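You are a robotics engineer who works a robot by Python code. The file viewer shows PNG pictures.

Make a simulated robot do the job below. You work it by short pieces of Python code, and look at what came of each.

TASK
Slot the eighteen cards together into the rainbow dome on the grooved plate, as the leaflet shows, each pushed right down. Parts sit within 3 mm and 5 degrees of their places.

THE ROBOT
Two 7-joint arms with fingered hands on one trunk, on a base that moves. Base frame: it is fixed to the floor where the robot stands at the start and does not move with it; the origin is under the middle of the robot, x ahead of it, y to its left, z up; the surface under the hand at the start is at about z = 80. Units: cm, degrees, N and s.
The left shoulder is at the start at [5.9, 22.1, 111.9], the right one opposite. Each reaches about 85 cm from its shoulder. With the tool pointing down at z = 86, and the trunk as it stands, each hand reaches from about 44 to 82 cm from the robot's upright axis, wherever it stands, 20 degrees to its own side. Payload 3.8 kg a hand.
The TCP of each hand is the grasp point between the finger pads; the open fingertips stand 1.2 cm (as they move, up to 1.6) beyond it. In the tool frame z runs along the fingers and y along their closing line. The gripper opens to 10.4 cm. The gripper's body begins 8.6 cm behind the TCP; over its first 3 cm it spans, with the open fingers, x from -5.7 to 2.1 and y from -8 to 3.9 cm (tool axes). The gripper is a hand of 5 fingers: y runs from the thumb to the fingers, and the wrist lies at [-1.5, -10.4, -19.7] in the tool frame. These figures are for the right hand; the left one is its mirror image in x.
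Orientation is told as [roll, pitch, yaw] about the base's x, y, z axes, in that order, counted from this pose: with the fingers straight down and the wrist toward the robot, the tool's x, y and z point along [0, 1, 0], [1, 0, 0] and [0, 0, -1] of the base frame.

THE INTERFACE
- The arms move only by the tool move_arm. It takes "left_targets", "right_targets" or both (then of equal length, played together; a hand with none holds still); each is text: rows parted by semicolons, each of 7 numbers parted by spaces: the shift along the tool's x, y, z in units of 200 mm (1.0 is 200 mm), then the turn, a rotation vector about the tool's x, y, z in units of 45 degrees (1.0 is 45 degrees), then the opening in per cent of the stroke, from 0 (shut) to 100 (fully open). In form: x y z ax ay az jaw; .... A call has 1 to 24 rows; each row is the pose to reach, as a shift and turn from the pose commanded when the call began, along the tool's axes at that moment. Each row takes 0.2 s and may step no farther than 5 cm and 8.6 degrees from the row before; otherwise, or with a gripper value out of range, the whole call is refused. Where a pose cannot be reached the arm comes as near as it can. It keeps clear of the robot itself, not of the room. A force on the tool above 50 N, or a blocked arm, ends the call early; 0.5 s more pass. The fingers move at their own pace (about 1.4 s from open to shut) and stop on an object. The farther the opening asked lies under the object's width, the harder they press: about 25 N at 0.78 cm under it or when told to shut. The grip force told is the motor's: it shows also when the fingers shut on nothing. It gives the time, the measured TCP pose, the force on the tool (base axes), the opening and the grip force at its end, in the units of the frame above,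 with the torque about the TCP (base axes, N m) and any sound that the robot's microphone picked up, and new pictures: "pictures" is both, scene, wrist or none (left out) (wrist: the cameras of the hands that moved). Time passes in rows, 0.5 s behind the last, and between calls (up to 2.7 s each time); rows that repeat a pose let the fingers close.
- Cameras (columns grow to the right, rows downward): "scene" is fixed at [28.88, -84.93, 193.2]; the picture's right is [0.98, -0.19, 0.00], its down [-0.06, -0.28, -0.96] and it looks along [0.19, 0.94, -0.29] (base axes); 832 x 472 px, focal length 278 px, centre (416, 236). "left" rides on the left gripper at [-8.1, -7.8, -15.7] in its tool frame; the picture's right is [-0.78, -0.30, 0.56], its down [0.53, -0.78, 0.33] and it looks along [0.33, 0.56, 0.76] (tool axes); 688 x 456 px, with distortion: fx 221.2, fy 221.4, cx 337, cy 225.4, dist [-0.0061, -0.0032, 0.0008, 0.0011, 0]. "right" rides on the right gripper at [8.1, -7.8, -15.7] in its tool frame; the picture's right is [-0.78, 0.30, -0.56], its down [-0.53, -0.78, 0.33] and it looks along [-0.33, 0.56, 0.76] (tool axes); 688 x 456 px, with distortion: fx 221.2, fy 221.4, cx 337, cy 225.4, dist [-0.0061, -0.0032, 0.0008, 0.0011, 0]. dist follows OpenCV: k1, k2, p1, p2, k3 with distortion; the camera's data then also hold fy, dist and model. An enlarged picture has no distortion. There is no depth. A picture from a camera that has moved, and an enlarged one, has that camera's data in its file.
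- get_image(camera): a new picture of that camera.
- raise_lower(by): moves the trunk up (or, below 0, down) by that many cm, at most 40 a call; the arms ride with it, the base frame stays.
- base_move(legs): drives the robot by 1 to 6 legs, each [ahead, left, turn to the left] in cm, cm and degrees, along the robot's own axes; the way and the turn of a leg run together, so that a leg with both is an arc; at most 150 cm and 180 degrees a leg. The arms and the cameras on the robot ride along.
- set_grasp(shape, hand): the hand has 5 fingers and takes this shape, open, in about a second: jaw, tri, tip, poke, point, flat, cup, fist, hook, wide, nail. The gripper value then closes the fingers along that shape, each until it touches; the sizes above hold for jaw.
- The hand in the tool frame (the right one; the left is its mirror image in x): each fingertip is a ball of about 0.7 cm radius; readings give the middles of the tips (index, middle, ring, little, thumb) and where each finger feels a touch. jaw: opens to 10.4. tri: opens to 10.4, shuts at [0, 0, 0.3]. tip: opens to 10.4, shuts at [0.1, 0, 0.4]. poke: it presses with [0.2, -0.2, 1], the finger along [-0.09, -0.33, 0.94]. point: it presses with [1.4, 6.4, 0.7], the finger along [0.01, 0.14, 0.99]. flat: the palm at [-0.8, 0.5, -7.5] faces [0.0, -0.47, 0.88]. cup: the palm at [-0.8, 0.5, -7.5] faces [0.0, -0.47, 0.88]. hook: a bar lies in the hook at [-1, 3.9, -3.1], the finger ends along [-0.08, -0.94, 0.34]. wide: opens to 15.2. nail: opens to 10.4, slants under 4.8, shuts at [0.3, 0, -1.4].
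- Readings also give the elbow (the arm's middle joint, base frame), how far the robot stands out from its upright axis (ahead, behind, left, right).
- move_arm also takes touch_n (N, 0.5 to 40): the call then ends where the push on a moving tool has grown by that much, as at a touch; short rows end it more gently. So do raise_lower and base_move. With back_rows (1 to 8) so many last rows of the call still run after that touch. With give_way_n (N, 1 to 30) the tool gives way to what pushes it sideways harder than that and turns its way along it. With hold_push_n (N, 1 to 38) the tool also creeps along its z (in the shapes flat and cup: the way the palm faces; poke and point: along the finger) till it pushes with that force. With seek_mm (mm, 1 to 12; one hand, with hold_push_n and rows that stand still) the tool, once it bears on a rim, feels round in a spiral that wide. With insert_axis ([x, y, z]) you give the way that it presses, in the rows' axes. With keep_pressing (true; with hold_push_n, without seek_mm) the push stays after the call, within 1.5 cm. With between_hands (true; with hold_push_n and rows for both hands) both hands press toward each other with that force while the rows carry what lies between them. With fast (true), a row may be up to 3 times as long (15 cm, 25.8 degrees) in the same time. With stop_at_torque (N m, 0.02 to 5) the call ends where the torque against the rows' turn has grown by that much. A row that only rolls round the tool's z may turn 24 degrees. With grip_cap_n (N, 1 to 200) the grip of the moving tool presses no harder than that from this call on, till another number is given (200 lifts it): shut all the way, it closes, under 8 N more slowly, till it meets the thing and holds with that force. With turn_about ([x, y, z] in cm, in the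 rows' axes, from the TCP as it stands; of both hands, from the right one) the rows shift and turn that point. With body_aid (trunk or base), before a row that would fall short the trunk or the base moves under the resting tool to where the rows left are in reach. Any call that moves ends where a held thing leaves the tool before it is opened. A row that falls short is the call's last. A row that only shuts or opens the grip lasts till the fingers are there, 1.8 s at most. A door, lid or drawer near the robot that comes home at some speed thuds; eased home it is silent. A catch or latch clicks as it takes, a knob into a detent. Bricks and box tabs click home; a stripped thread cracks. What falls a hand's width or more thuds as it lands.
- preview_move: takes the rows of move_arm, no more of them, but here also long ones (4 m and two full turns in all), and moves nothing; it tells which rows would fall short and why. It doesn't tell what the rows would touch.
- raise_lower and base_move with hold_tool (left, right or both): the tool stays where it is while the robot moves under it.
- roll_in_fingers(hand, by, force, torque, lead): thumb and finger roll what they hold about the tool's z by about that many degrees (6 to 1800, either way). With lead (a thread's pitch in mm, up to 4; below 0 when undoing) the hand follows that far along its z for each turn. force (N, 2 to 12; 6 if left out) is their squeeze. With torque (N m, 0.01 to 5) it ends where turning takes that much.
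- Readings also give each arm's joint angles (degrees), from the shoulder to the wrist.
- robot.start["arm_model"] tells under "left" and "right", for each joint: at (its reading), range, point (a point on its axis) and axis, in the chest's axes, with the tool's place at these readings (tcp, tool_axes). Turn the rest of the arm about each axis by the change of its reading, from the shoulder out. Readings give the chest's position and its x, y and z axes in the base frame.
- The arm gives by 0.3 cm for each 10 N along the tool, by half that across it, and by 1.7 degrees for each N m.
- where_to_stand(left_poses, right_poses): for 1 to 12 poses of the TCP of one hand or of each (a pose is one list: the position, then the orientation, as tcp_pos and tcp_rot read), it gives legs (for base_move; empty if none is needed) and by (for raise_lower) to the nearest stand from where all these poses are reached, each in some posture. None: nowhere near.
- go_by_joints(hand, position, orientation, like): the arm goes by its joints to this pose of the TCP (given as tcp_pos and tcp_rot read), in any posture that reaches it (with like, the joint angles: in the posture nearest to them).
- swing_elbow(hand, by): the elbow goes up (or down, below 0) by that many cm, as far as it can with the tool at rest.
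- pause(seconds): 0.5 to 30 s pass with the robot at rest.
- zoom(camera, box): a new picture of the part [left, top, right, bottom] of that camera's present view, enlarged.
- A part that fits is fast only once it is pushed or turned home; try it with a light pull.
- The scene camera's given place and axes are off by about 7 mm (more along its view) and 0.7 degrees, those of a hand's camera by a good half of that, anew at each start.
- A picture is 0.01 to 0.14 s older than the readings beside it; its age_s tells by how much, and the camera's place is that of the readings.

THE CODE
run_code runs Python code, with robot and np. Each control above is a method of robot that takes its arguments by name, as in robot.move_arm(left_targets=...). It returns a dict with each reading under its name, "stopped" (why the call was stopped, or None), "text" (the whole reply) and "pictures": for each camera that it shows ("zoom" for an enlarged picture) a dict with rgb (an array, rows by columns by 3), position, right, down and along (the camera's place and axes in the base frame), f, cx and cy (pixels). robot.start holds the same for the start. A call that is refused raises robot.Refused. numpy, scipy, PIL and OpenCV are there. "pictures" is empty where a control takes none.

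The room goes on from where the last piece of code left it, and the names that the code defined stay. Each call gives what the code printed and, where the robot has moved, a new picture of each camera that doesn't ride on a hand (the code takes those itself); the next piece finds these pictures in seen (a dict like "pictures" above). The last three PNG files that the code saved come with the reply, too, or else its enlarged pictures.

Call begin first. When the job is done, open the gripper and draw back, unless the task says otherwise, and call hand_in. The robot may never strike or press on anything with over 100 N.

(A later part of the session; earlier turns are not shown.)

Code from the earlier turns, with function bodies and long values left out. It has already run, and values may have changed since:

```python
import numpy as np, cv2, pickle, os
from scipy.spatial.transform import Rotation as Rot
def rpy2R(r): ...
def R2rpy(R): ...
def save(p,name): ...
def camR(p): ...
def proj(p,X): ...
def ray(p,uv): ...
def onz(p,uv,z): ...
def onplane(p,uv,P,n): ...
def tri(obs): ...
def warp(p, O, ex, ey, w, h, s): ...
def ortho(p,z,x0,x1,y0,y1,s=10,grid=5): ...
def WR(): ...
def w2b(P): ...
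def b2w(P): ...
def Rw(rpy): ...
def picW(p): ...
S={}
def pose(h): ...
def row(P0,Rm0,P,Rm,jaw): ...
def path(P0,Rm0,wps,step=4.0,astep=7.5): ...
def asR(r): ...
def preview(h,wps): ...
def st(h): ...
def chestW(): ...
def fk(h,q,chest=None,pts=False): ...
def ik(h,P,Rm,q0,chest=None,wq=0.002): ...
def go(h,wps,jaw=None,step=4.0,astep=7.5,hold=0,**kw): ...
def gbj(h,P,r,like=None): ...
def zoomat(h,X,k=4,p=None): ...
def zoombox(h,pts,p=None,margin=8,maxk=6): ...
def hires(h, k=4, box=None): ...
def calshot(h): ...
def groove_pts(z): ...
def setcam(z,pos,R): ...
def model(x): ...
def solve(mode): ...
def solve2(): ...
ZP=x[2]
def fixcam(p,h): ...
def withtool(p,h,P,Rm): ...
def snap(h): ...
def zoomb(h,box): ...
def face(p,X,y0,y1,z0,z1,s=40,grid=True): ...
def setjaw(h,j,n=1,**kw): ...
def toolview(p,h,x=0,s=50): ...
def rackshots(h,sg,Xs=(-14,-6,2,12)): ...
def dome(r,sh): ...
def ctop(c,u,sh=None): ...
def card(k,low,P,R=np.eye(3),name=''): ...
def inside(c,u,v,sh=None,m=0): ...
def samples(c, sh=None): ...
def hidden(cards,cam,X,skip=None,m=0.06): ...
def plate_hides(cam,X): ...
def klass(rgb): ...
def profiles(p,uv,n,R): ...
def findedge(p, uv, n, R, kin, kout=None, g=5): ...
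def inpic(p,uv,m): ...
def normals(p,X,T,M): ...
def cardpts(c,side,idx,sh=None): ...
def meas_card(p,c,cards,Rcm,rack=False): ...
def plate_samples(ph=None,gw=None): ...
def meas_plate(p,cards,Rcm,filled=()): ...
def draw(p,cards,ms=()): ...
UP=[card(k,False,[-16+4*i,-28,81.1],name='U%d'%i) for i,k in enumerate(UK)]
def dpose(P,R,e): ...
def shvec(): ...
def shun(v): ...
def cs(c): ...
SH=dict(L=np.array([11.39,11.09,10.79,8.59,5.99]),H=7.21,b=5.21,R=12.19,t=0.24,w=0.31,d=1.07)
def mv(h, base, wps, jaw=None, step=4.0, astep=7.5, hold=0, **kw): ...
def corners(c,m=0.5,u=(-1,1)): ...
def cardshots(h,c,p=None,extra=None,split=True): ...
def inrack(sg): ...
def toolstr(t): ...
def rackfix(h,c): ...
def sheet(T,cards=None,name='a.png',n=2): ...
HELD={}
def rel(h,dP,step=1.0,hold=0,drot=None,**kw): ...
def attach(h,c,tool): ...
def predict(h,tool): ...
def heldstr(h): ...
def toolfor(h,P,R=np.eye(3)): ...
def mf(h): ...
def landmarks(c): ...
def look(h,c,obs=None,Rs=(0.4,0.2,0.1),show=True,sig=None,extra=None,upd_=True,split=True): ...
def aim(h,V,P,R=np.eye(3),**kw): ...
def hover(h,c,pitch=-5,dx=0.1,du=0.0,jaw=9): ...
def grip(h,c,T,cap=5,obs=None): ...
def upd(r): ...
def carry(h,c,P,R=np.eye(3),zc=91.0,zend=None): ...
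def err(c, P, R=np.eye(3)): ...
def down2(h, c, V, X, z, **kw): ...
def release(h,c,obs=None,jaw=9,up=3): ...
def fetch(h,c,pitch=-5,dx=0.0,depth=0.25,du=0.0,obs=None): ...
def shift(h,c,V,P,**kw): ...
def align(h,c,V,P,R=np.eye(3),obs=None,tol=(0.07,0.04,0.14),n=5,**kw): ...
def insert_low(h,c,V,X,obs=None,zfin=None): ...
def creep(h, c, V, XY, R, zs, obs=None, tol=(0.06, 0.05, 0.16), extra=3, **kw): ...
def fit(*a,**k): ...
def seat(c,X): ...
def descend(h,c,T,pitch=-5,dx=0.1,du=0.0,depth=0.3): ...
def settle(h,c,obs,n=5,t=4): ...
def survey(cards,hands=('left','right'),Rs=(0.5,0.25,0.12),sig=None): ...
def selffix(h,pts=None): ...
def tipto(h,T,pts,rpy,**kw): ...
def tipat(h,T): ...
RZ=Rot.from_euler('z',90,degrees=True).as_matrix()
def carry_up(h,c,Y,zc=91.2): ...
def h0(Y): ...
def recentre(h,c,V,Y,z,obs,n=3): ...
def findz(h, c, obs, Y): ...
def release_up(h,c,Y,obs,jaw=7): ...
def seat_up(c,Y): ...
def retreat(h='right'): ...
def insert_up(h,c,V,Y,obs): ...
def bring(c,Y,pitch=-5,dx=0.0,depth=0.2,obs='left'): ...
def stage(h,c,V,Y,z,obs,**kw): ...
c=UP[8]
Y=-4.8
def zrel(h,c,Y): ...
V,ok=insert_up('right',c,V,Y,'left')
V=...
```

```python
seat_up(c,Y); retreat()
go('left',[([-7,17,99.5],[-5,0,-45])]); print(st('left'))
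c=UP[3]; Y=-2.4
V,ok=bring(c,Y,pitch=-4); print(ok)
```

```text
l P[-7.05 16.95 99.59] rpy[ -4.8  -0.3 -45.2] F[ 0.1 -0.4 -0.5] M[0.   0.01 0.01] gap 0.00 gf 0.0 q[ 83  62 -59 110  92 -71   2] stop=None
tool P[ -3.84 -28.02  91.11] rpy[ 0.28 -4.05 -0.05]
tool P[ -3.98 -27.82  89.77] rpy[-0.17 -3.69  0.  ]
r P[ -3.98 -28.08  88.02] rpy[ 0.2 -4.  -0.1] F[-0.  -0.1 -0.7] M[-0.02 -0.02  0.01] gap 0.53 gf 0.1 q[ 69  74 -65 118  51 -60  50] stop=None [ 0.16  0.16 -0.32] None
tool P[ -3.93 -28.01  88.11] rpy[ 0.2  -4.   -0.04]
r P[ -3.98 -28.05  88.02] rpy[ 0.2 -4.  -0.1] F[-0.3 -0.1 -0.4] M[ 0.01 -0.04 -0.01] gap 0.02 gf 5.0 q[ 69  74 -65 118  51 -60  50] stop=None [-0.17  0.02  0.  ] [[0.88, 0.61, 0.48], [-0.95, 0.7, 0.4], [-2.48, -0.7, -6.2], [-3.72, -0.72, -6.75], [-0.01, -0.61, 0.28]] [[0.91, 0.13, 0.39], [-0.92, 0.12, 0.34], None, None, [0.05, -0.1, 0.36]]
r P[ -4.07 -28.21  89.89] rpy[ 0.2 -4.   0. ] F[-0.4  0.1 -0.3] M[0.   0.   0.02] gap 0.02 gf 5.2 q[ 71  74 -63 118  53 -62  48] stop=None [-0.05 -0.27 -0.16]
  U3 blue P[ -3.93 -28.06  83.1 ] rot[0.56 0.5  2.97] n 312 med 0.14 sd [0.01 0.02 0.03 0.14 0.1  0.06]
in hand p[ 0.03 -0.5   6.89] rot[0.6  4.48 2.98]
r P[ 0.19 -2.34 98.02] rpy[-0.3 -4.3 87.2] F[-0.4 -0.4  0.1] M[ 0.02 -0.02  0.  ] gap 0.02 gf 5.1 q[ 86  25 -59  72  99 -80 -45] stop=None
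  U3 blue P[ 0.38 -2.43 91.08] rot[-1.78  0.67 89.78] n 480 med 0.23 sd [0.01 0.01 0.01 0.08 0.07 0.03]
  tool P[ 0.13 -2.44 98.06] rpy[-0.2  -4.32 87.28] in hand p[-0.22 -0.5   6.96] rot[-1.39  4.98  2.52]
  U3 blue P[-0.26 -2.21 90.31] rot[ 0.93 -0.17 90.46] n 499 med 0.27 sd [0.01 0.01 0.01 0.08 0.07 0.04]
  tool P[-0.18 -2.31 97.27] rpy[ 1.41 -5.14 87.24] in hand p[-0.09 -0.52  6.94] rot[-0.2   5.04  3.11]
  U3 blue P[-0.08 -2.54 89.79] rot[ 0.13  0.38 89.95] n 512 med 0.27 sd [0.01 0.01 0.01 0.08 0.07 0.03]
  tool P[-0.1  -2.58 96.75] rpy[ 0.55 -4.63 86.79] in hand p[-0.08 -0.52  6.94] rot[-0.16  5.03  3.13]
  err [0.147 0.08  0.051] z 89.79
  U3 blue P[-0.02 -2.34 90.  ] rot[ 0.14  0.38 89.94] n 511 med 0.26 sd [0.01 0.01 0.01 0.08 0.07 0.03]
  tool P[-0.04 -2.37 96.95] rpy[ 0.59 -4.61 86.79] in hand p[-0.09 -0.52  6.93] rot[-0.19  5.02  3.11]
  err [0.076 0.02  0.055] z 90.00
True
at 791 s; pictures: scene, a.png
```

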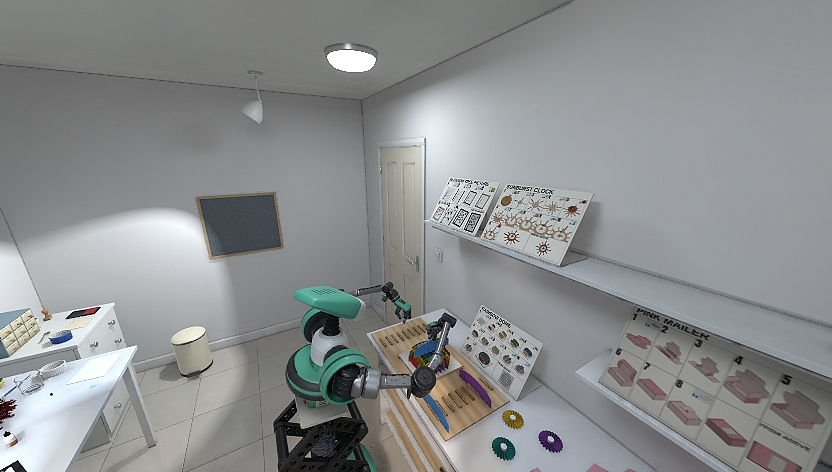

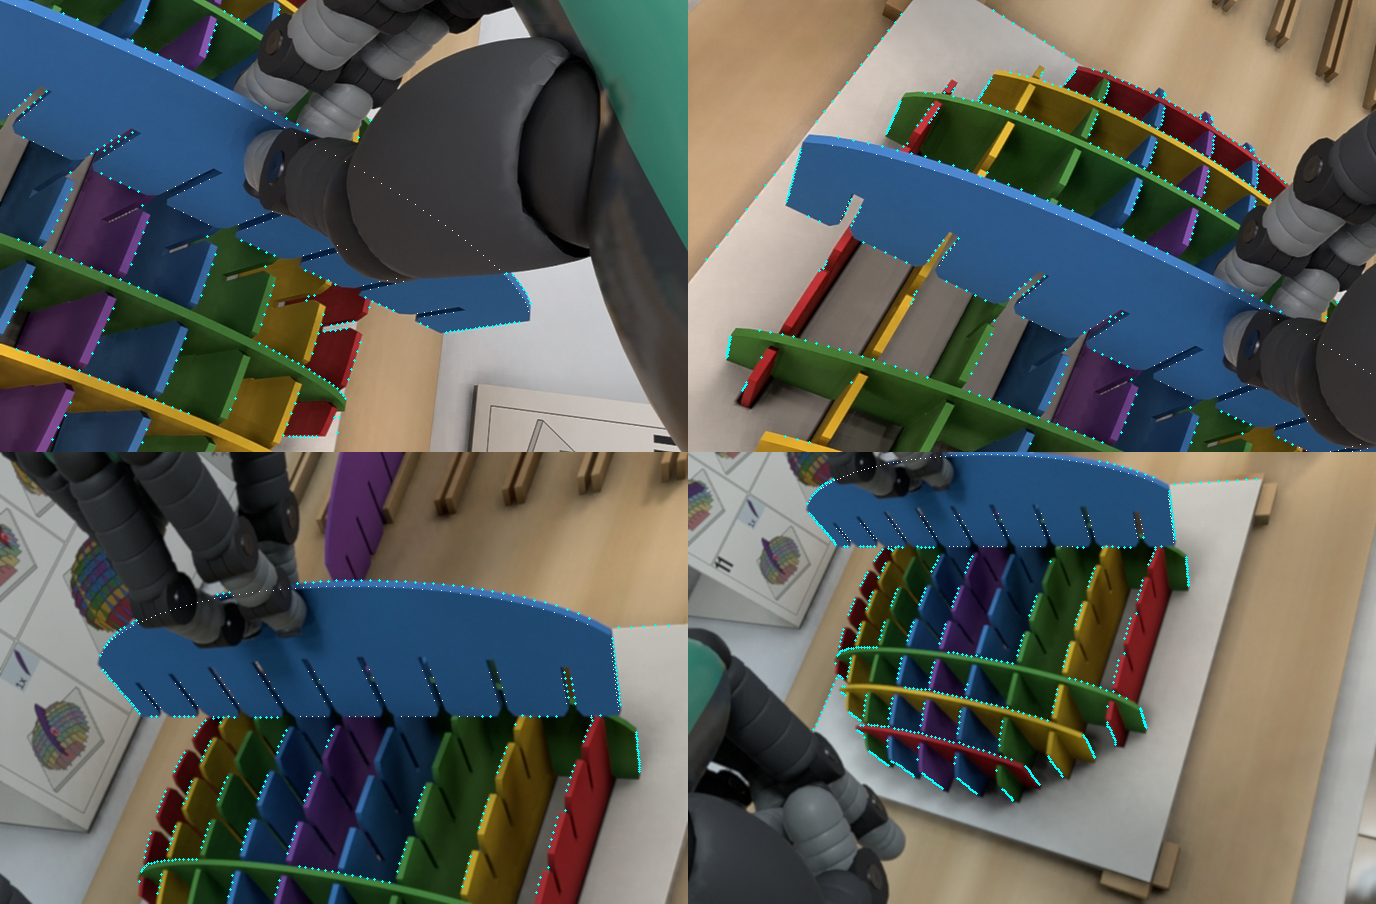

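```python
V,ok=insert_up('right',c,V,Y,'left'); print(ok)
if ok: V=release_up('right',c,Y,'left',jaw=8)
```

```text
r P[ 0.19 -2.38 95.16] rpy[ 0.5 -4.6 86.8] F[-0.5 -0.3  0.4] M[ 0.02 -0.01 -0.01] gap 0.02 gf 5.0 q[ 84  26 -60  72 100 -78 -46] s [ 0.29  0.12 -0.25] [[0.76, 0.01, 0.43], [-0.92, 0.17, 0.43], None, None, [0.05, -0.21, 0.32]]
  U3 blue P[ 0.02 -2.3  88.25] rot[ 1.08 -1.6  91.43] n 482 med 0.23 sd [0.01 0.01 0.01 0.08 0.07 0.04]
  tool P[ 0.12 -2.52 95.2 ] rpy[ 0.54 -4.61 86.77] in hand p[ 0.04 -0.35  6.95] rot[0.92 3.04 4.64]
  err [0.382 0.029 0.418] dz -0.07
  U3 blue P[ 0.09 -2.32 88.14] rot[ 0.32 -1.62 91.03] n 482 med 0.25 sd [0.01 0.01 0.01 0.08 0.08 0.04]
  tool P[ 0.1  -2.57 95.11] rpy[-0.58 -4.58 86.81] in hand p[ 0.09 -0.31  6.96] rot[1.24 2.91 4.26]
r P[-0.19 -2.27 93.55] rpy[-0.6 -4.5 86.8] F[-0.3 -0.6 -0.4] M[0.05 0.04 0.01] gap 0.02 gf 5.0 q[ 82  27 -61  74  98 -75 -47] stop [ 0.24 -0.44 -0.17] [[0.76, -0.02, 0.37], [-0.85, 0.17, 0.29], None, None, [-0.05, -0.09, 0.47]]
  U3 blue P[-0.05 -2.11 86.6 ] rot[-0.11 -1.68 91.12] n 367 med 0.34 sd [0.01 0.01 0.01 0.09 0.09 0.04]
  tool P[-0.09 -2.36 93.56] rpy[-0.52 -4.57 86.86] in hand p[ 0.04 -0.3   6.95] rot[0.75 2.83 4.29]
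  err [0.504 0.051 0.042] dz 0.24
r P[ 0.02 -2.55 92.23] rpy[-0.6 -4.5 86.8] F[-0.2 -0.2 -0.2] M[-0.02 -0.    0.01] gap 0.02 gf 4.7 q[ 81  27 -61  74  98 -74 -48] s [ 0.14 -0.19  0.04] [[0.95, 0.09, 0.35], [-0.8, 0.2, 0.43], None, None, [0.07, -0.05, 0.41]]
  U3 blue P[ 0.01 -2.3  85.19] rot[ 0.12 -1.65 90.47] n 299 med 0.28 sd [0.01 0.01 0.01 0.09 0.09 0.04]
  tool P[-0.   -2.54 92.15] rpy[-0.59 -4.56 86.84] in hand p[ 0.07 -0.31  6.95] rot[1.   2.86 3.66]
  err [0.189 0.01  0.048] dz -0.19
r P[ 0.12 -2.31 91.22] rpy[-0.6 -4.5 86.8] F[-0.5 -1.3 -0.2] M[ 0.03 -0.   -0.03] gap 0.02 gf 5.1 q[ 80  27 -61  74  97 -74 -48] s [ 0.38 -0.26 -0.03] [[0.96, 0.14, 0.51], [-0.98, 0.18, 0.23], None, None, [-0.01, -0.1, 0.4]]
  U3 blue P[ 0.01 -2.39 84.24] rot[ 0.14  0.37 90.23] n 269 med 0.29 sd [0.01 0.01 0.01 0.1  0.09 0.04]
  tool P[-0.   -2.4  91.17] rpy[-0.62 -4.52 86.81] in hand p[ 0.06 -0.54  6.92] rot[1.04 4.84 3.48]
  err [0.052 0.01  0.054] dz 0.06
True
r P[ 0.12 -2.3  91.23] rpy[-0.6 -4.5 86.8] F[-0.3 -0.6 -0.4] M[-0.03 -0.01 -0.02] gap 0.52 gf 0.1 q[ 80  27 -61  74  97 -74 -48] s None
  height scan 82 -0.05
  U3 blue P[ 0.02 -2.42 82.51] rot[ 0.03  0.18 90.06] n 223 med 0.29 sd [0.01 0.03 0.01 0.3  0.11 0.06]
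at 807 s; pictures: scene, a.png
```

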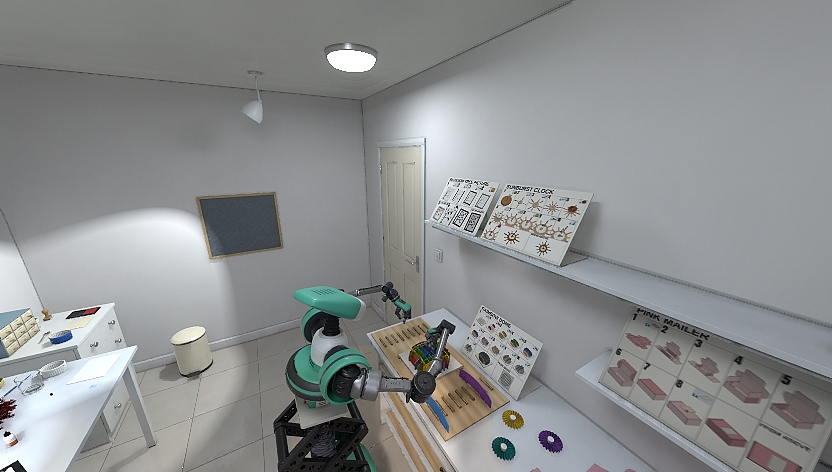

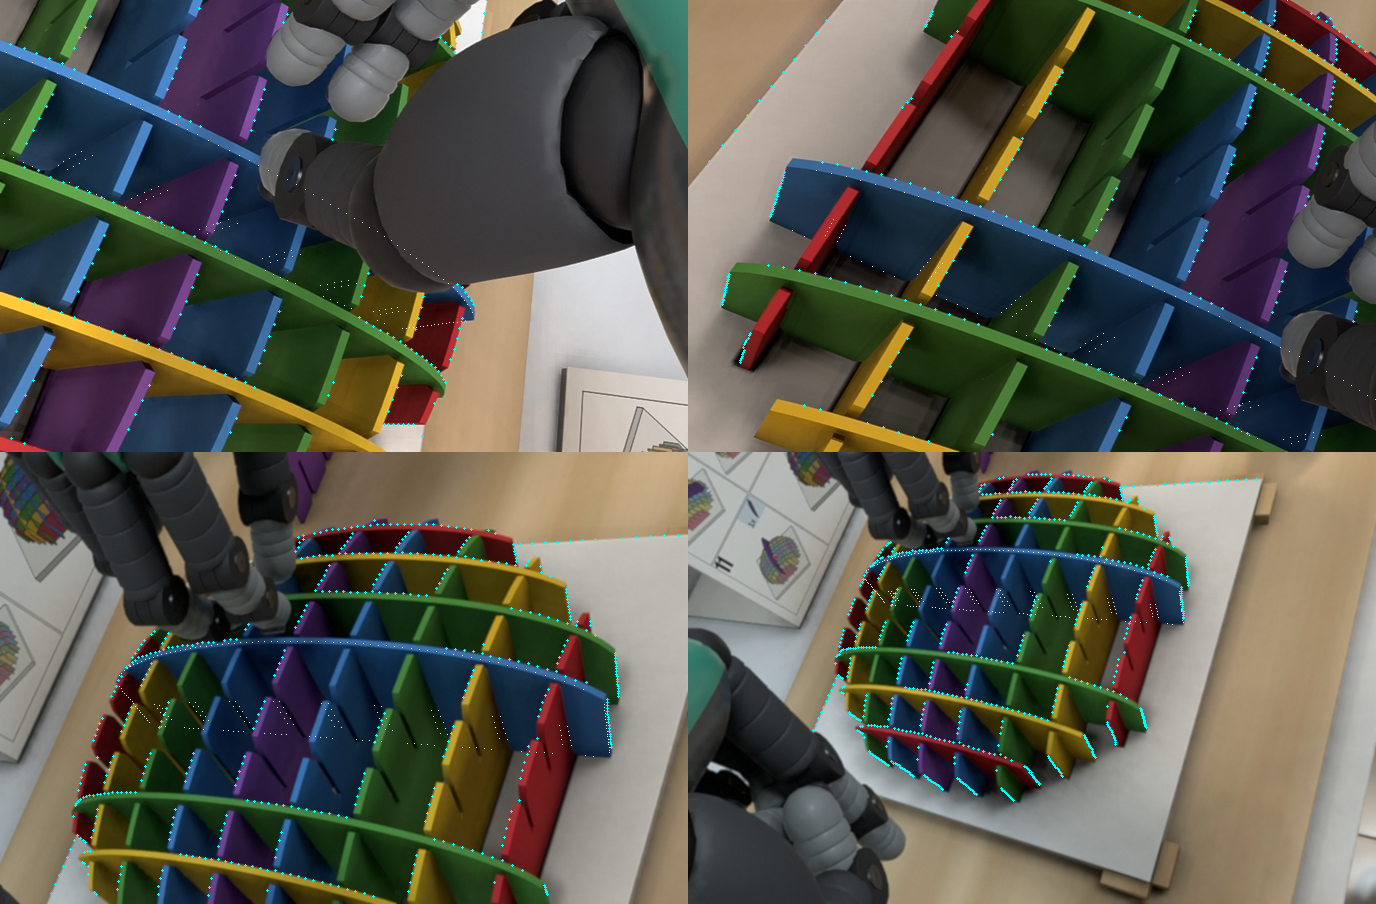

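```python
seat_up(c,Y); retreat()
go('left',[([-6,20,99],[-5,0,-45])]); print(st('left'))
c=UP[0]; Y=2.4
go('right',[([-10,-28,93.5],[0,-3,0])])
t=preview('right',[(np.array([-16,-28,93.5]),[0,-3,0]),(np.array([-16,-28,87.8]),[0,-3,0]),(np.array([-16,-28,90]),[0,-3,0]),(np.array([-8,-28,91.5]),[0,-3,0])]).split('\n')[0]; print(t)
ok=False
if 'every row' in t and fetch('right',c,pitch=-3,dx=0.0,depth=0.2):
    rel('right',[8,0,1.5],step=2); predict('right',pose('right'))
    if carry_up('right',c,Y):
        V=look('right',c,'left',Rs=(1.0,0.4,0.15),extra=88.)
        aim('right',V,[0,Y,ZP+h0(Y)+0.7],RZ,step=0.7,touch_n=3); V=look('right',c,'left',Rs=(0.5,0.25,0.12),extra=86.)
        V,ok=creep('right',c,V,[0,Y],RZ,[ZP+h0(Y)+0.35],'left',tol=(0.12,0.08,0.2),extra=4)
print(ok)
```

```text
l P[-5.78 19.75 98.71] rpy[ -5.2  -0.1 -44.7] F[-0.9  0.3  0.1] M[ 0.01 -0.03 -0.01] gap 0.00 gf 0.1 q[ 81  64 -58 107  94 -70  -3] stop=None
every row is in reach
tool P[-15.69 -27.9   91.16] rpy[-0.14 -2.99 -0.13]
tool P[-15.99 -28.02  89.7 ] rpy[-0.13 -3.02 -0.12]
r P[-16.09 -28.    87.96] rpy[ 0.1 -3.2  0.2] F[ 0.6  0.2 -0.3] M[0.01 0.02 0.01] gap 0.61 gf 0.1 q[ 64  96 -66 142  48 -55  61] stop=None [ 0.11  0.06 -0.22] None
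tool P[-16.   -27.92  88.1 ] rpy[ 0.15 -3.18  0.21]
r P[-16.09 -28.02  87.98] rpy[ 0.1 -3.2  0.2] F[ 0.3  0.2 -1.3] M[ 0.01 -0.    0.01] gap 0.00 gf 5.2 q[ 64  96 -66 142  48 -55  61] stop=None [-0.15 -0.2  -0.06] [[0.89, 0.73, 0.42], [-0.79, 0.68, 0.42], [-2.57, -0.64, -6.32], [-3.63, -0.71, -6.79], [0.03, -0.63, 0.35]] [[0.89, 0.21, 0.38], [-0.85, 0.17, 0.35], None, None, [0.0, -0.1, 0.41]]
r P[-16.12 -28.02  90.  ] rpy[ 0.1 -3.2  0.2] F[ 0.2 -1.1 -0.8] M[-0.01  0.    0.  ] gap 0.00 gf 4.7 q[ 66  97 -63 142  53 -57  59] stop=None [0.28 0.16 0.05]
  U0 blue P[-16.   -27.9   83.04] rot[1.04 0.28 2.09] n 196 med 0.13 sd [0.07 0.07 0.07 0.18 0.14 0.13]
in hand p[ 0.06 -0.33  6.95] rot[0.98 3.5  1.87]
r P[-0.3   2.44 98.19] rpy[-0.9 -3.7 88.4] F[-0.1 -0.3  0.6] M[ 0.02  0.02 -0.02] gap 0.00 gf 5.2 q[ 89  20 -62  70  98 -78 -43] stop=None
  U0 blue P[-0.1   2.39 91.17] rot[-0.93 -0.19 90.97] n 428 med 0.27 sd [0.01 0.01 0.01 0.08 0.08 0.04]
  tool P[-0.28  2.27 98.18] rpy[-0.89 -3.74 88.46] in hand p[-0.07 -0.33  7.  ] rot[0.12 3.5  2.58]
  U0 blue P[ 0.    2.18 90.33] rot[-0.07  0.13 89.95] n 408 med 0.31 sd [0.01 0.01 0.01 0.09 0.08 0.04]
  tool P[-0.09  2.09 97.32] rpy[-0.11 -3.49 87.36] in hand p[-0.07 -0.33  6.99] rot[0.21 3.61 2.6 ]
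  U0 blue P[ 0.06  2.49 89.87] rot[-0.13 -0.03 89.91] n 415 med 0.29 sd [0.01 0.01 0.01 0.08 0.08 0.04]
  tool P[-0.03  2.39 96.87] rpy[-0.14 -3.51 87.34] in hand p[-0.07 -0.33  6.99] rot[0.17 3.47 2.58]
  err [0.104 0.061 0.05 ] z 89.87
True
at 832 s; pictures: scene, a.png
```

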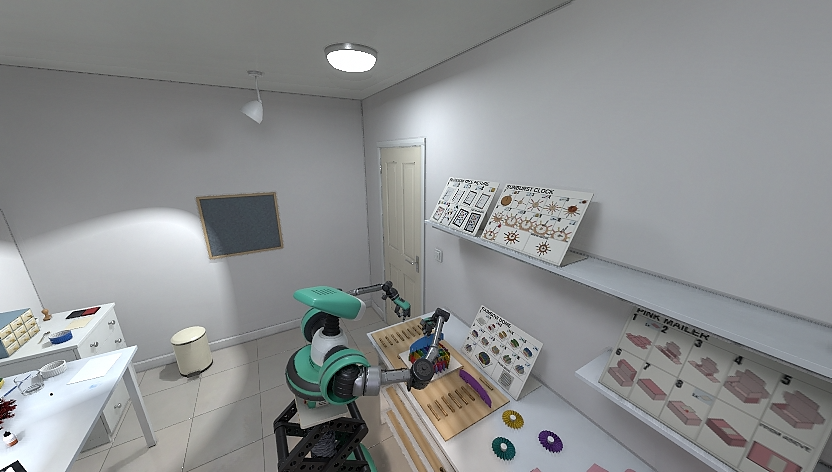

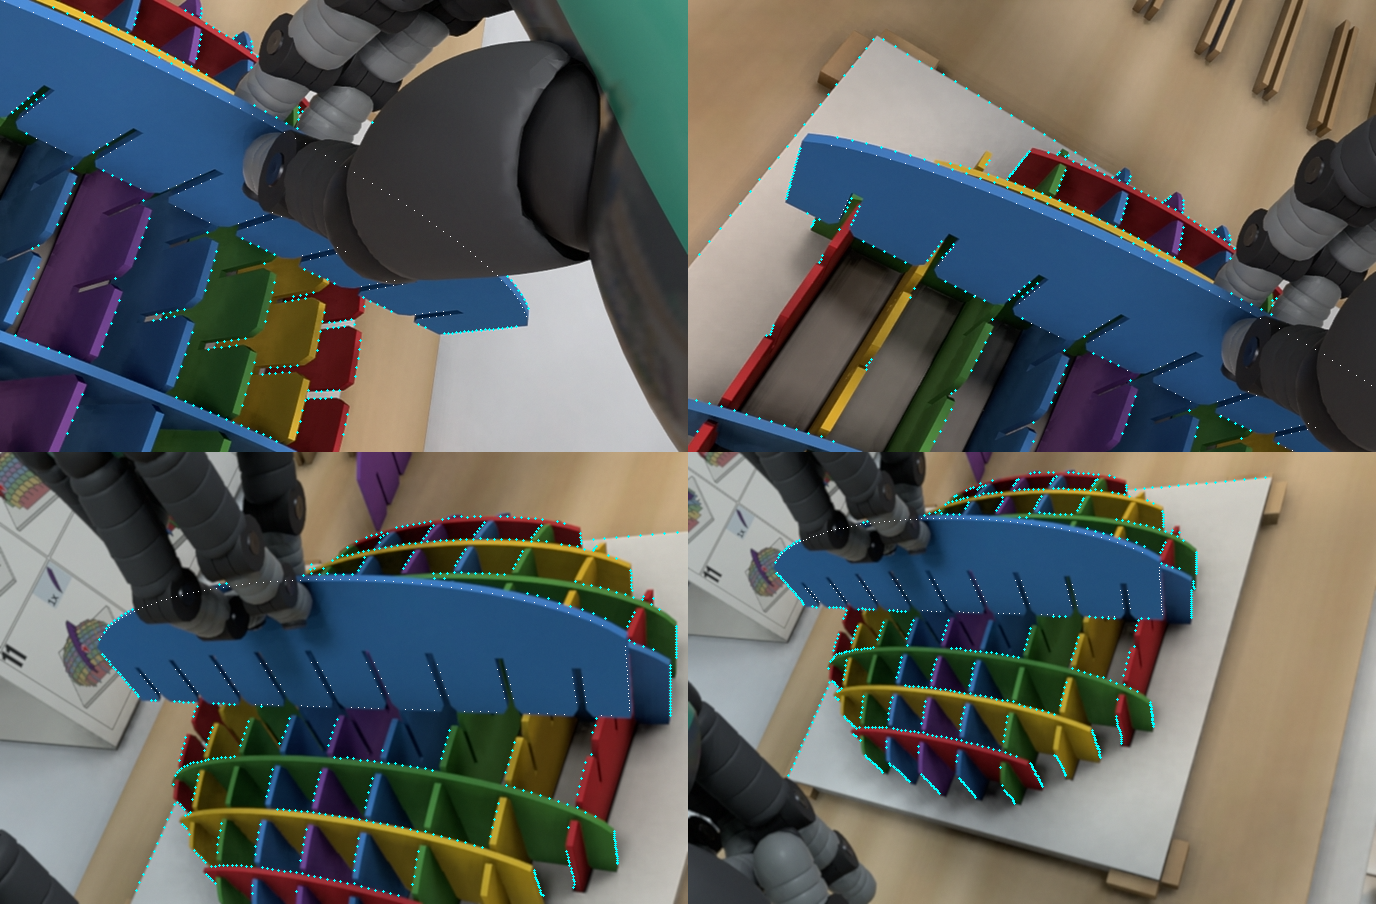

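```python
V,ok=insert_up('right',c,V,Y,'left'); print(ok)
if ok: V=release_up('right',c,Y,'left',jaw=8)
```

```text
r P[-0.23  2.46 95.3 ] rpy[-0.3 -3.5 87.4] F[ 0.3 -0.6  0. ] M[-0.01  0.    0.02] gap 0.00 gf 5.1 q[ 86  20 -62  70  96 -76 -43] s [ 0.06 -0.1  -0.15] [[0.82, 0.09, 0.41], [-0.9, 0.21, 0.37], None, None, [0.01, -0.11, 0.34]]
  U0 blue P[-0.15  2.4  88.33] rot[-0.27 -0.61 90.02] n 373 med 0.23 sd [0.01 0.01 0.01 0.08 0.08 0.03]
  tool P[-0.24  2.24 95.34] rpy[-0.18 -3.52 87.36] in hand p[-0.06 -0.26  7.01] rot[0.07 2.9  2.67]
  err [0.005 0.155 0.105] dz 0.01
r P[ 0.15  2.4  93.39] rpy[-0.3 -3.5 87.4] F[-0.7 -0.1 -0.5] M[-0.03 -0.01  0.01] gap 0.00 gf 4.8 q[ 84  19 -63  69  96 -75 -45] s [ 0.07 -0.22  0.2 ] [[0.84, 0.03, 0.43], [-0.9, 0.19, 0.23], None, None, [-0.01, -0.11, 0.34]]
  U0 blue P[ 0.17  2.43 86.4 ] rot[-0.15 -0.11 90.04] n 324 med 0.17 sd [0.   0.01 0.01 0.09 0.09 0.03]
  tool P[ 0.09  2.33 93.4 ] rpy[-0.15 -3.49 87.36] in hand p[-0.06 -0.33  7.  ] rot[0.16 3.37 2.69]
  err [0.034 0.171 0.059] dz 0.04
  U0 blue P[-0.02  2.46 86.45] rot[-0.27 -0.15 90.01] n 319 med 0.17 sd [0.   0.01 0.01 0.1  0.09 0.03]
  tool P[-0.11  2.35 93.46] rpy[-0.2  -3.49 87.39] in hand p[-0.06 -0.32  7.  ] rot[0.09 3.32 2.64]
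r P[-0.02  2.31 92.31] rpy[-0.1 -3.5 87.4] F[ 0.5  0.4 -0.6] M[-0.03  0.01 -0.01] gap 0.00 gf 4.6 q[ 83  20 -63  70  95 -74 -45] s [ 0.19 -0.2  -0.36] [[0.89, 0.15, 0.46], [-0.86, 0.18, 0.31], None, None, [0.02, -0.11, 0.32]]
  U0 blue P[-0.01  2.5  85.28] rot[-0.54 -1.53 89.73] n 276 med 0.16 sd [0.01 0.01 0.01 0.1  0.09 0.04]
  tool P[-0.09  2.24 92.28] rpy[-0.15 -3.5  87.37] in hand p[-0.06 -0.16  7.  ] rot[-0.25  1.96  2.37]
  err [0.159 0.006 0.207] dz -0.02
r P[ 0.15  2.35 91.18] rpy[-0.1 -3.5 87.4] F[-0.2 -0.5 -0.5] M[0.04 0.03 0.  ] gap 0.00 gf 5.3 q[ 83  20 -65  70  96 -72 -46] stop [-0.04  0.22  0.33] [[0.94, 0.12, 0.45], [-0.93, 0.22, 0.28], None, None, [0.03, -0.12, 0.3]]
  U0 blue P[ 0.03  2.45 84.12] rot[-1.04 -0.82 89.89] n 230 med 0.19 sd [0.01 0.01 0.01 0.12 0.1  0.05]
  tool P[-0.14  2.29 91.11] rpy[-0.56 -3.62 87.36] in hand p[-0.09 -0.27  6.99] rot[-0.32  2.78  2.56]
  err [0.078 0.029 0.401] dz -0.01
True
r P[ 0.15  2.35 91.19] rpy[-0.1 -3.5 87.4] F[ 0.4 -0.3  0.1] M[0.   0.   0.01] gap 1.08 gf 0.1 q[ 83  20 -65  70  96 -72 -46] stop None
  height scan 65 -0.05
  U0 blue P[-0.    2.39 82.52] rot[-0.14  0.05 89.99] n 189 med 0.17 sd [0.01 0.04 0.01 0.37 0.11 0.08]
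at 848 s; pictures: scene, a.png
```

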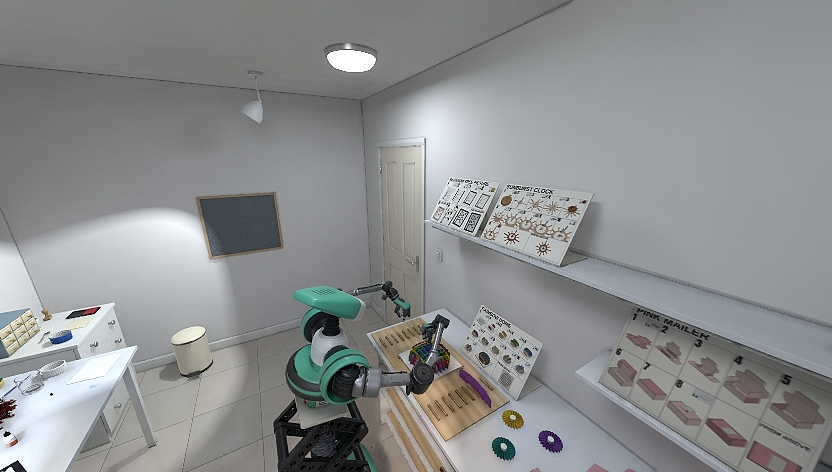

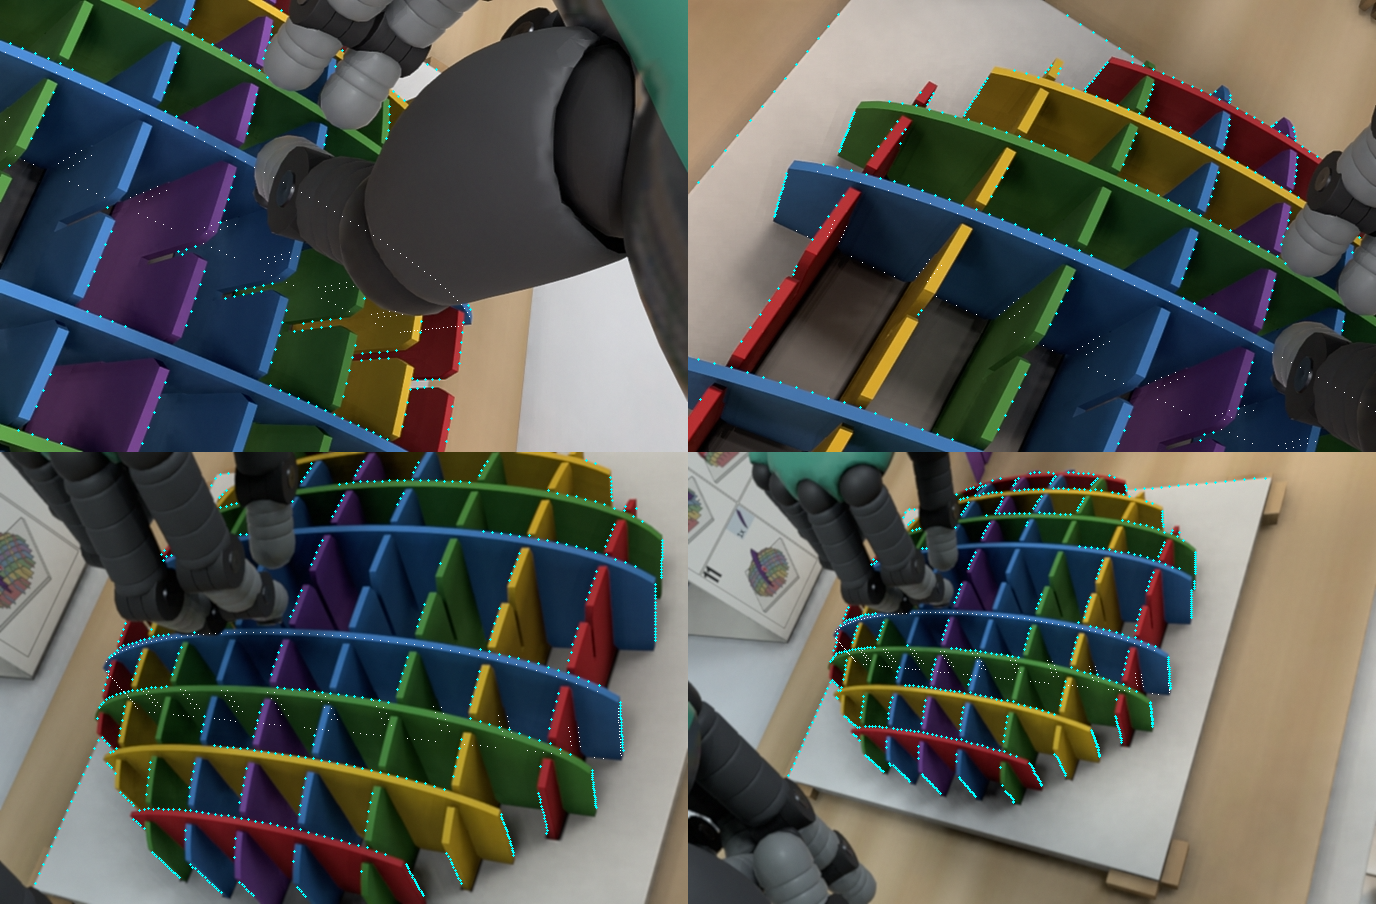

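```python
seat_up(c,Y); retreat()
c=UP[6]; Y=0.0
V,ok=bring(c,Y,pitch=-4); print(ok)
```

```text
tool P[  8.05 -27.98  91.18] rpy[-0.19 -3.91  0.06]
tool P[  8.01 -27.93  90.04] rpy[ 0.25 -4.17  0.04]
r P[  8.07 -28.15  88.06] rpy[-0.2 -3.9  0.1] F[0.4 0.3 0.2] M[-0.   -0.01 -0.01] gap 1.12 gf 0.0 q[ 77  53 -66  87  54 -60  36] stop=None [ 0.2   0.12 -0.14] None
tool P[  8.12 -27.98  88.12] rpy[-0.22 -3.79  0.09]
tool P[  8.08 -27.91  88.08] rpy[-0.2  -3.8   0.08]
r P[  8.05 -27.96  87.98] rpy[-0.2 -3.9  0.1] F[-0.5  0.2 -0.1] M[-0.01  0.03  0.  ] gap 0.08 gf 4.8 q[ 77  53 -66  87  53 -60  36] stop=None [-0.1  -0.22  0.21] [[0.87, 0.65, 0.3], [-0.9, 0.58, 0.45], [-2.44, -0.75, -6.17], [-3.6, -0.81, -6.65], [0.06, -0.8, 0.32]] [[0.76, 0.13, 0.28], [-0.9, 0.0, 0.43], None, None, [-0.02, -0.18, 0.28]]
r P[  7.81 -28.02  90.13] rpy[-0.2 -3.9  0.1] F[-0.5 -0.5  0.5] M[ 0.02  0.02 -0.01] gap 0.14 gf 5.0 q[ 78  53 -65  88  55 -62  35] stop=None [0.15 0.37 0.06]
  U6 purple P[  7.78 -27.88  83.29] rot[ 0.89  0.76 -3.41] n 345 med 0.18 sd [0.06 0.06 0.05 0.12 0.12 0.09]
in hand p[ 0.07 -0.59  6.92] rot[ 0.84  4.69 -3.43]
r P[-0.05 -0.03 98.04] rpy[-1.5 -4.6 93.2] F[-0.3 -0.5  0. ] M[-0.01 -0.04  0.04] gap 0.16 gf 4.9 q[ 89  22 -61  68 102 -80 -51] stop=None
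  U6 purple P[ 0.19 -0.01 91.14] rot[-1.74 -0.65 89.52] n 556 med 0.28 sd [0.01 0.01 0.01 0.08 0.06 0.03]
  tool P[-0.1  -0.1  98.11] rpy[-1.41 -4.64 93.23] in hand p[-0.12 -0.49  6.96] rot[-0.63  4.06 -3.62]
  U6 purple P[-0.02 -0.06 90.54] rot[ 0.35 -0.15 90.03] n 555 med 0.27 sd [0.01 0.01 0.01 0.08 0.07 0.03]
  tool P[-0.05 -0.09 97.51] rpy[ 0.77 -4.22 93.57] in hand p[-0.13 -0.49  6.95] rot[-0.68  4.02 -3.6 ]
  U6 purple P[ 0.02 -0.01 90.1 ] rot[ 0.4  -0.09 90.05] n 593 med 0.24 sd [0.01 0.01 0.01 0.07 0.06 0.04]
  tool P[-0.01 -0.03 97.09] rpy[ 0.76 -4.19 93.58] in hand p[-0.13 -0.49  6.96] rot[-0.62  4.05 -3.59]
  err [0.016 0.025 0.158] z 90.10
True
at 872 s; pictures: scene, a.png
```

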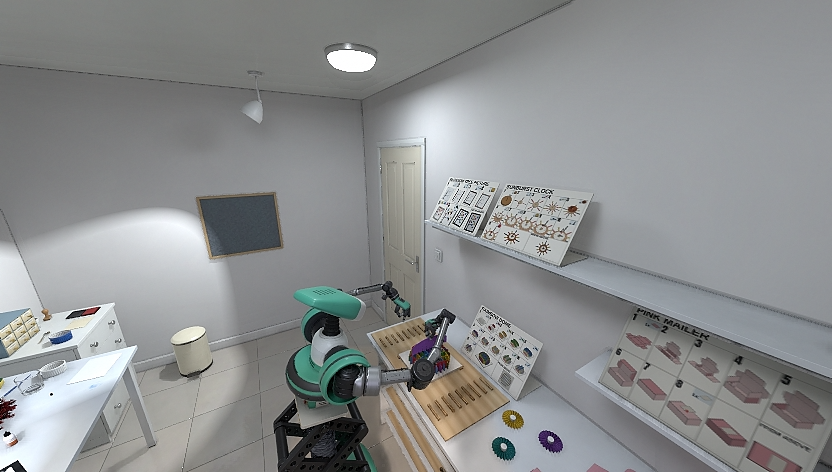

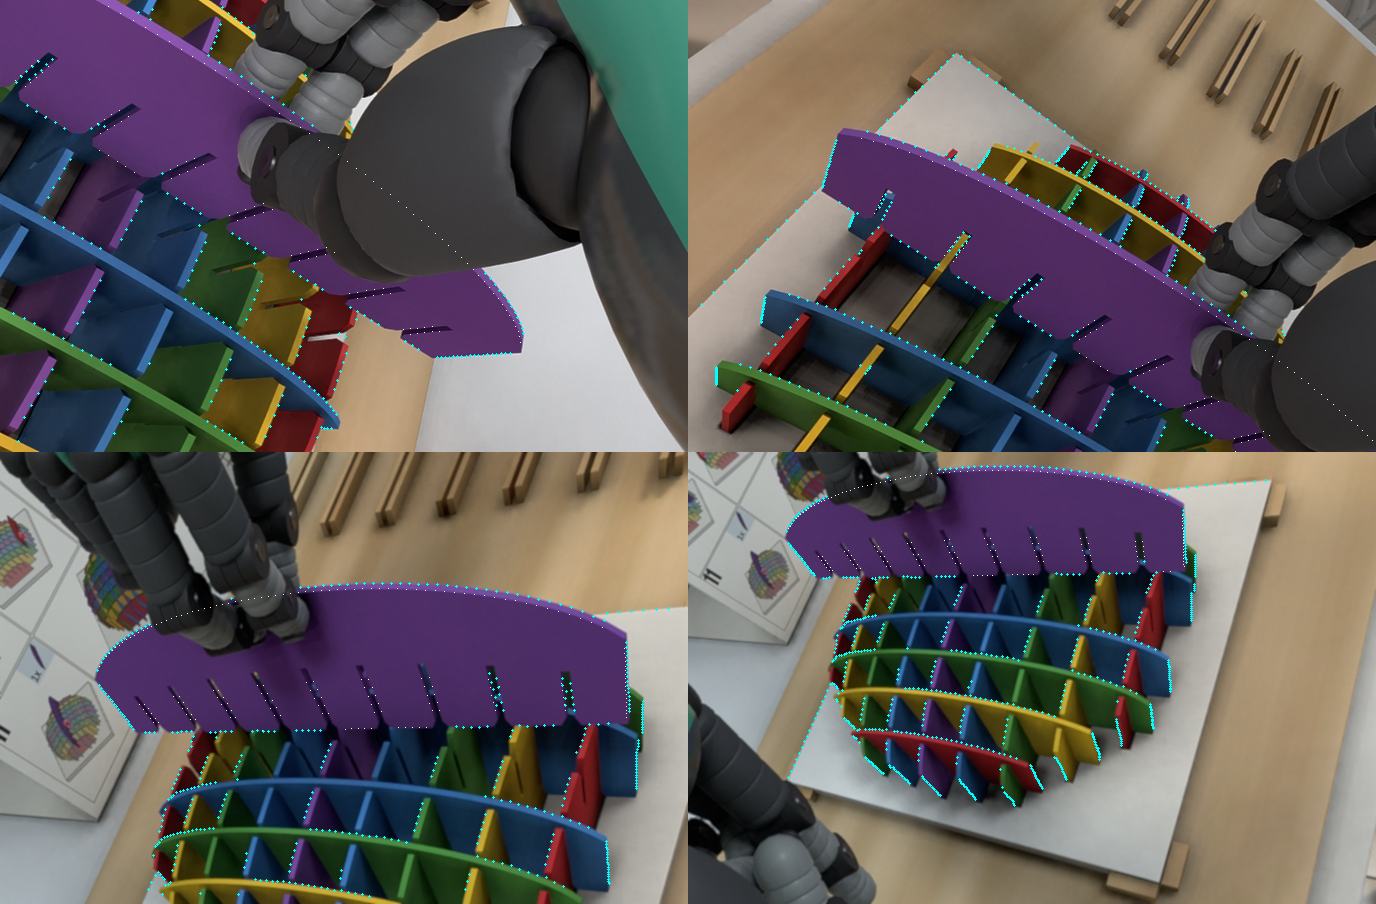

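```python
V,ok=insert_up('right',c,V,Y,'left'); print(ok)
if ok: V=release_up('right',c,Y,'left',jaw=8)
```

```text
r P[ 0.14 -0.02 95.45] rpy[ 0.7 -4.2 93.5] F[-0.3  0.2 -0.5] M[ 0.01 -0.   -0.02] gap 0.16 gf 5.4 q[ 87  20 -62  65 102 -81 -53] s [ 0.2  -0.13 -0.09] [[0.79, 0.09, 0.32], [-0.89, 0.06, 0.28], None, None, [-0.11, -0.19, 0.27]]
  U6 purple P[ 0.07  0.   88.41] rot[ 0.45 -0.24 90.05] n 540 med 0.38 sd [0.01 0.01 0.01 0.08 0.07 0.04]
  tool P[ 0.04 -0.03 95.39] rpy[ 0.73 -4.24 93.59] in hand p[-0.12 -0.49  6.96] rot[-0.54  3.95 -3.6 ]
  err [0.012 0.068 0.18 ] dz -0.01
r P[-0.06  0.25 93.49] rpy[ 0.7 -4.2 93.5] F[-0.2 -0.2 -0.2] M[ 0.02 -0.03  0.  ] gap 0.17 gf 5.3 q[ 85  21 -63  66 102 -79 -54] s [ 0.43 -0.13 -0.25] [[0.91, 0.08, 0.31], [-0.84, -0.07, 0.3], None, None, [-0.11, -0.26, 0.27]]
  U6 purple P[-0.04  0.12 86.53] rot[-0.06 -0.35 89.13] n 414 med 0.34 sd [0.01 0.01 0.01 0.09 0.08 0.04]
  tool P[-0.11  0.09 93.49] rpy[ 0.78 -4.25 93.6 ] in hand p[-0.16 -0.49  6.94] rot[-1.17  3.82 -4.54]
  err [0.296 0.043 0.025] dz 0.12
r P[ 0.08 -0.01 92.31] rpy[ 0.7 -4.2 93.5] F[-0.8  0.9  0.3] M[0.01 0.02 0.01] gap 0.21 gf 4.3 q[ 84  21 -63  65 101 -78 -55] stop [-0.33  0.13 -0.24] [[0.79, 0.16, 0.27], [-0.89, 0.08, 0.26], None, None, [-0.09, -0.23, 0.31]]
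  U6 purple P[ 0.01  0.08 85.43] rot[ 0.41 -1.69 89.82] n 356 med 0.28 sd [0.01 0.01 0.01 0.09 0.08 0.04]
  tool P[-0.03 -0.08 92.37] rpy[ 0.55 -4.33 93.58] in hand p[-0.11 -0.37  6.93] rot[-0.42  2.59 -3.79]
  err [0.111 0.006 0.163] dz 0.06
r P[-0.11  0.11 91.02] rpy[ 0.7 -4.2 93.5] F[ 0.2 -0.3 -0.3] M[-0.01 -0.03  0.04] gap 0.05 gf 4.9 q[ 83  21 -64  66 101 -77 -55] s [ 0.26 -0.1  -0.32] [[0.72, 0.09, 0.31], [-0.95, 0.03, 0.28], None, None, [-0.11, -0.2, 0.24]]
  U6 purple P[-0.03  0.03 84.11] rot[-0.65 -0.06 89.89] n 302 med 0.24 sd [0.01 0.01 0.01 0.15 0.07 0.04]
  tool P[-0.15  0.05 91.08] rpy[ 0.96 -4.29 93.69] in hand p[-0.24 -0.55  6.94] rot[-1.9   4.16 -3.88]
  err [0.051 0.026 0.258] dz -0.09
True
r P[-0.11  0.11 91.04] rpy[ 0.7 -4.2 93.5] F[-0.   0.5 -0.7] M[ 0.01 -0.03 -0.01] gap 0.75 gf 0.0 q[ 83  21 -64  66 101 -77 -55] s None
  height scan 103 -0.05
  U6 purple P[ 0.01 -0.02 82.5 ] rot[-0.17  0.15 89.88] n 269 med 0.24 sd [0.01 0.02 0.01 0.21 0.08 0.05]
at 887 s; pictures: scene, a.png
```

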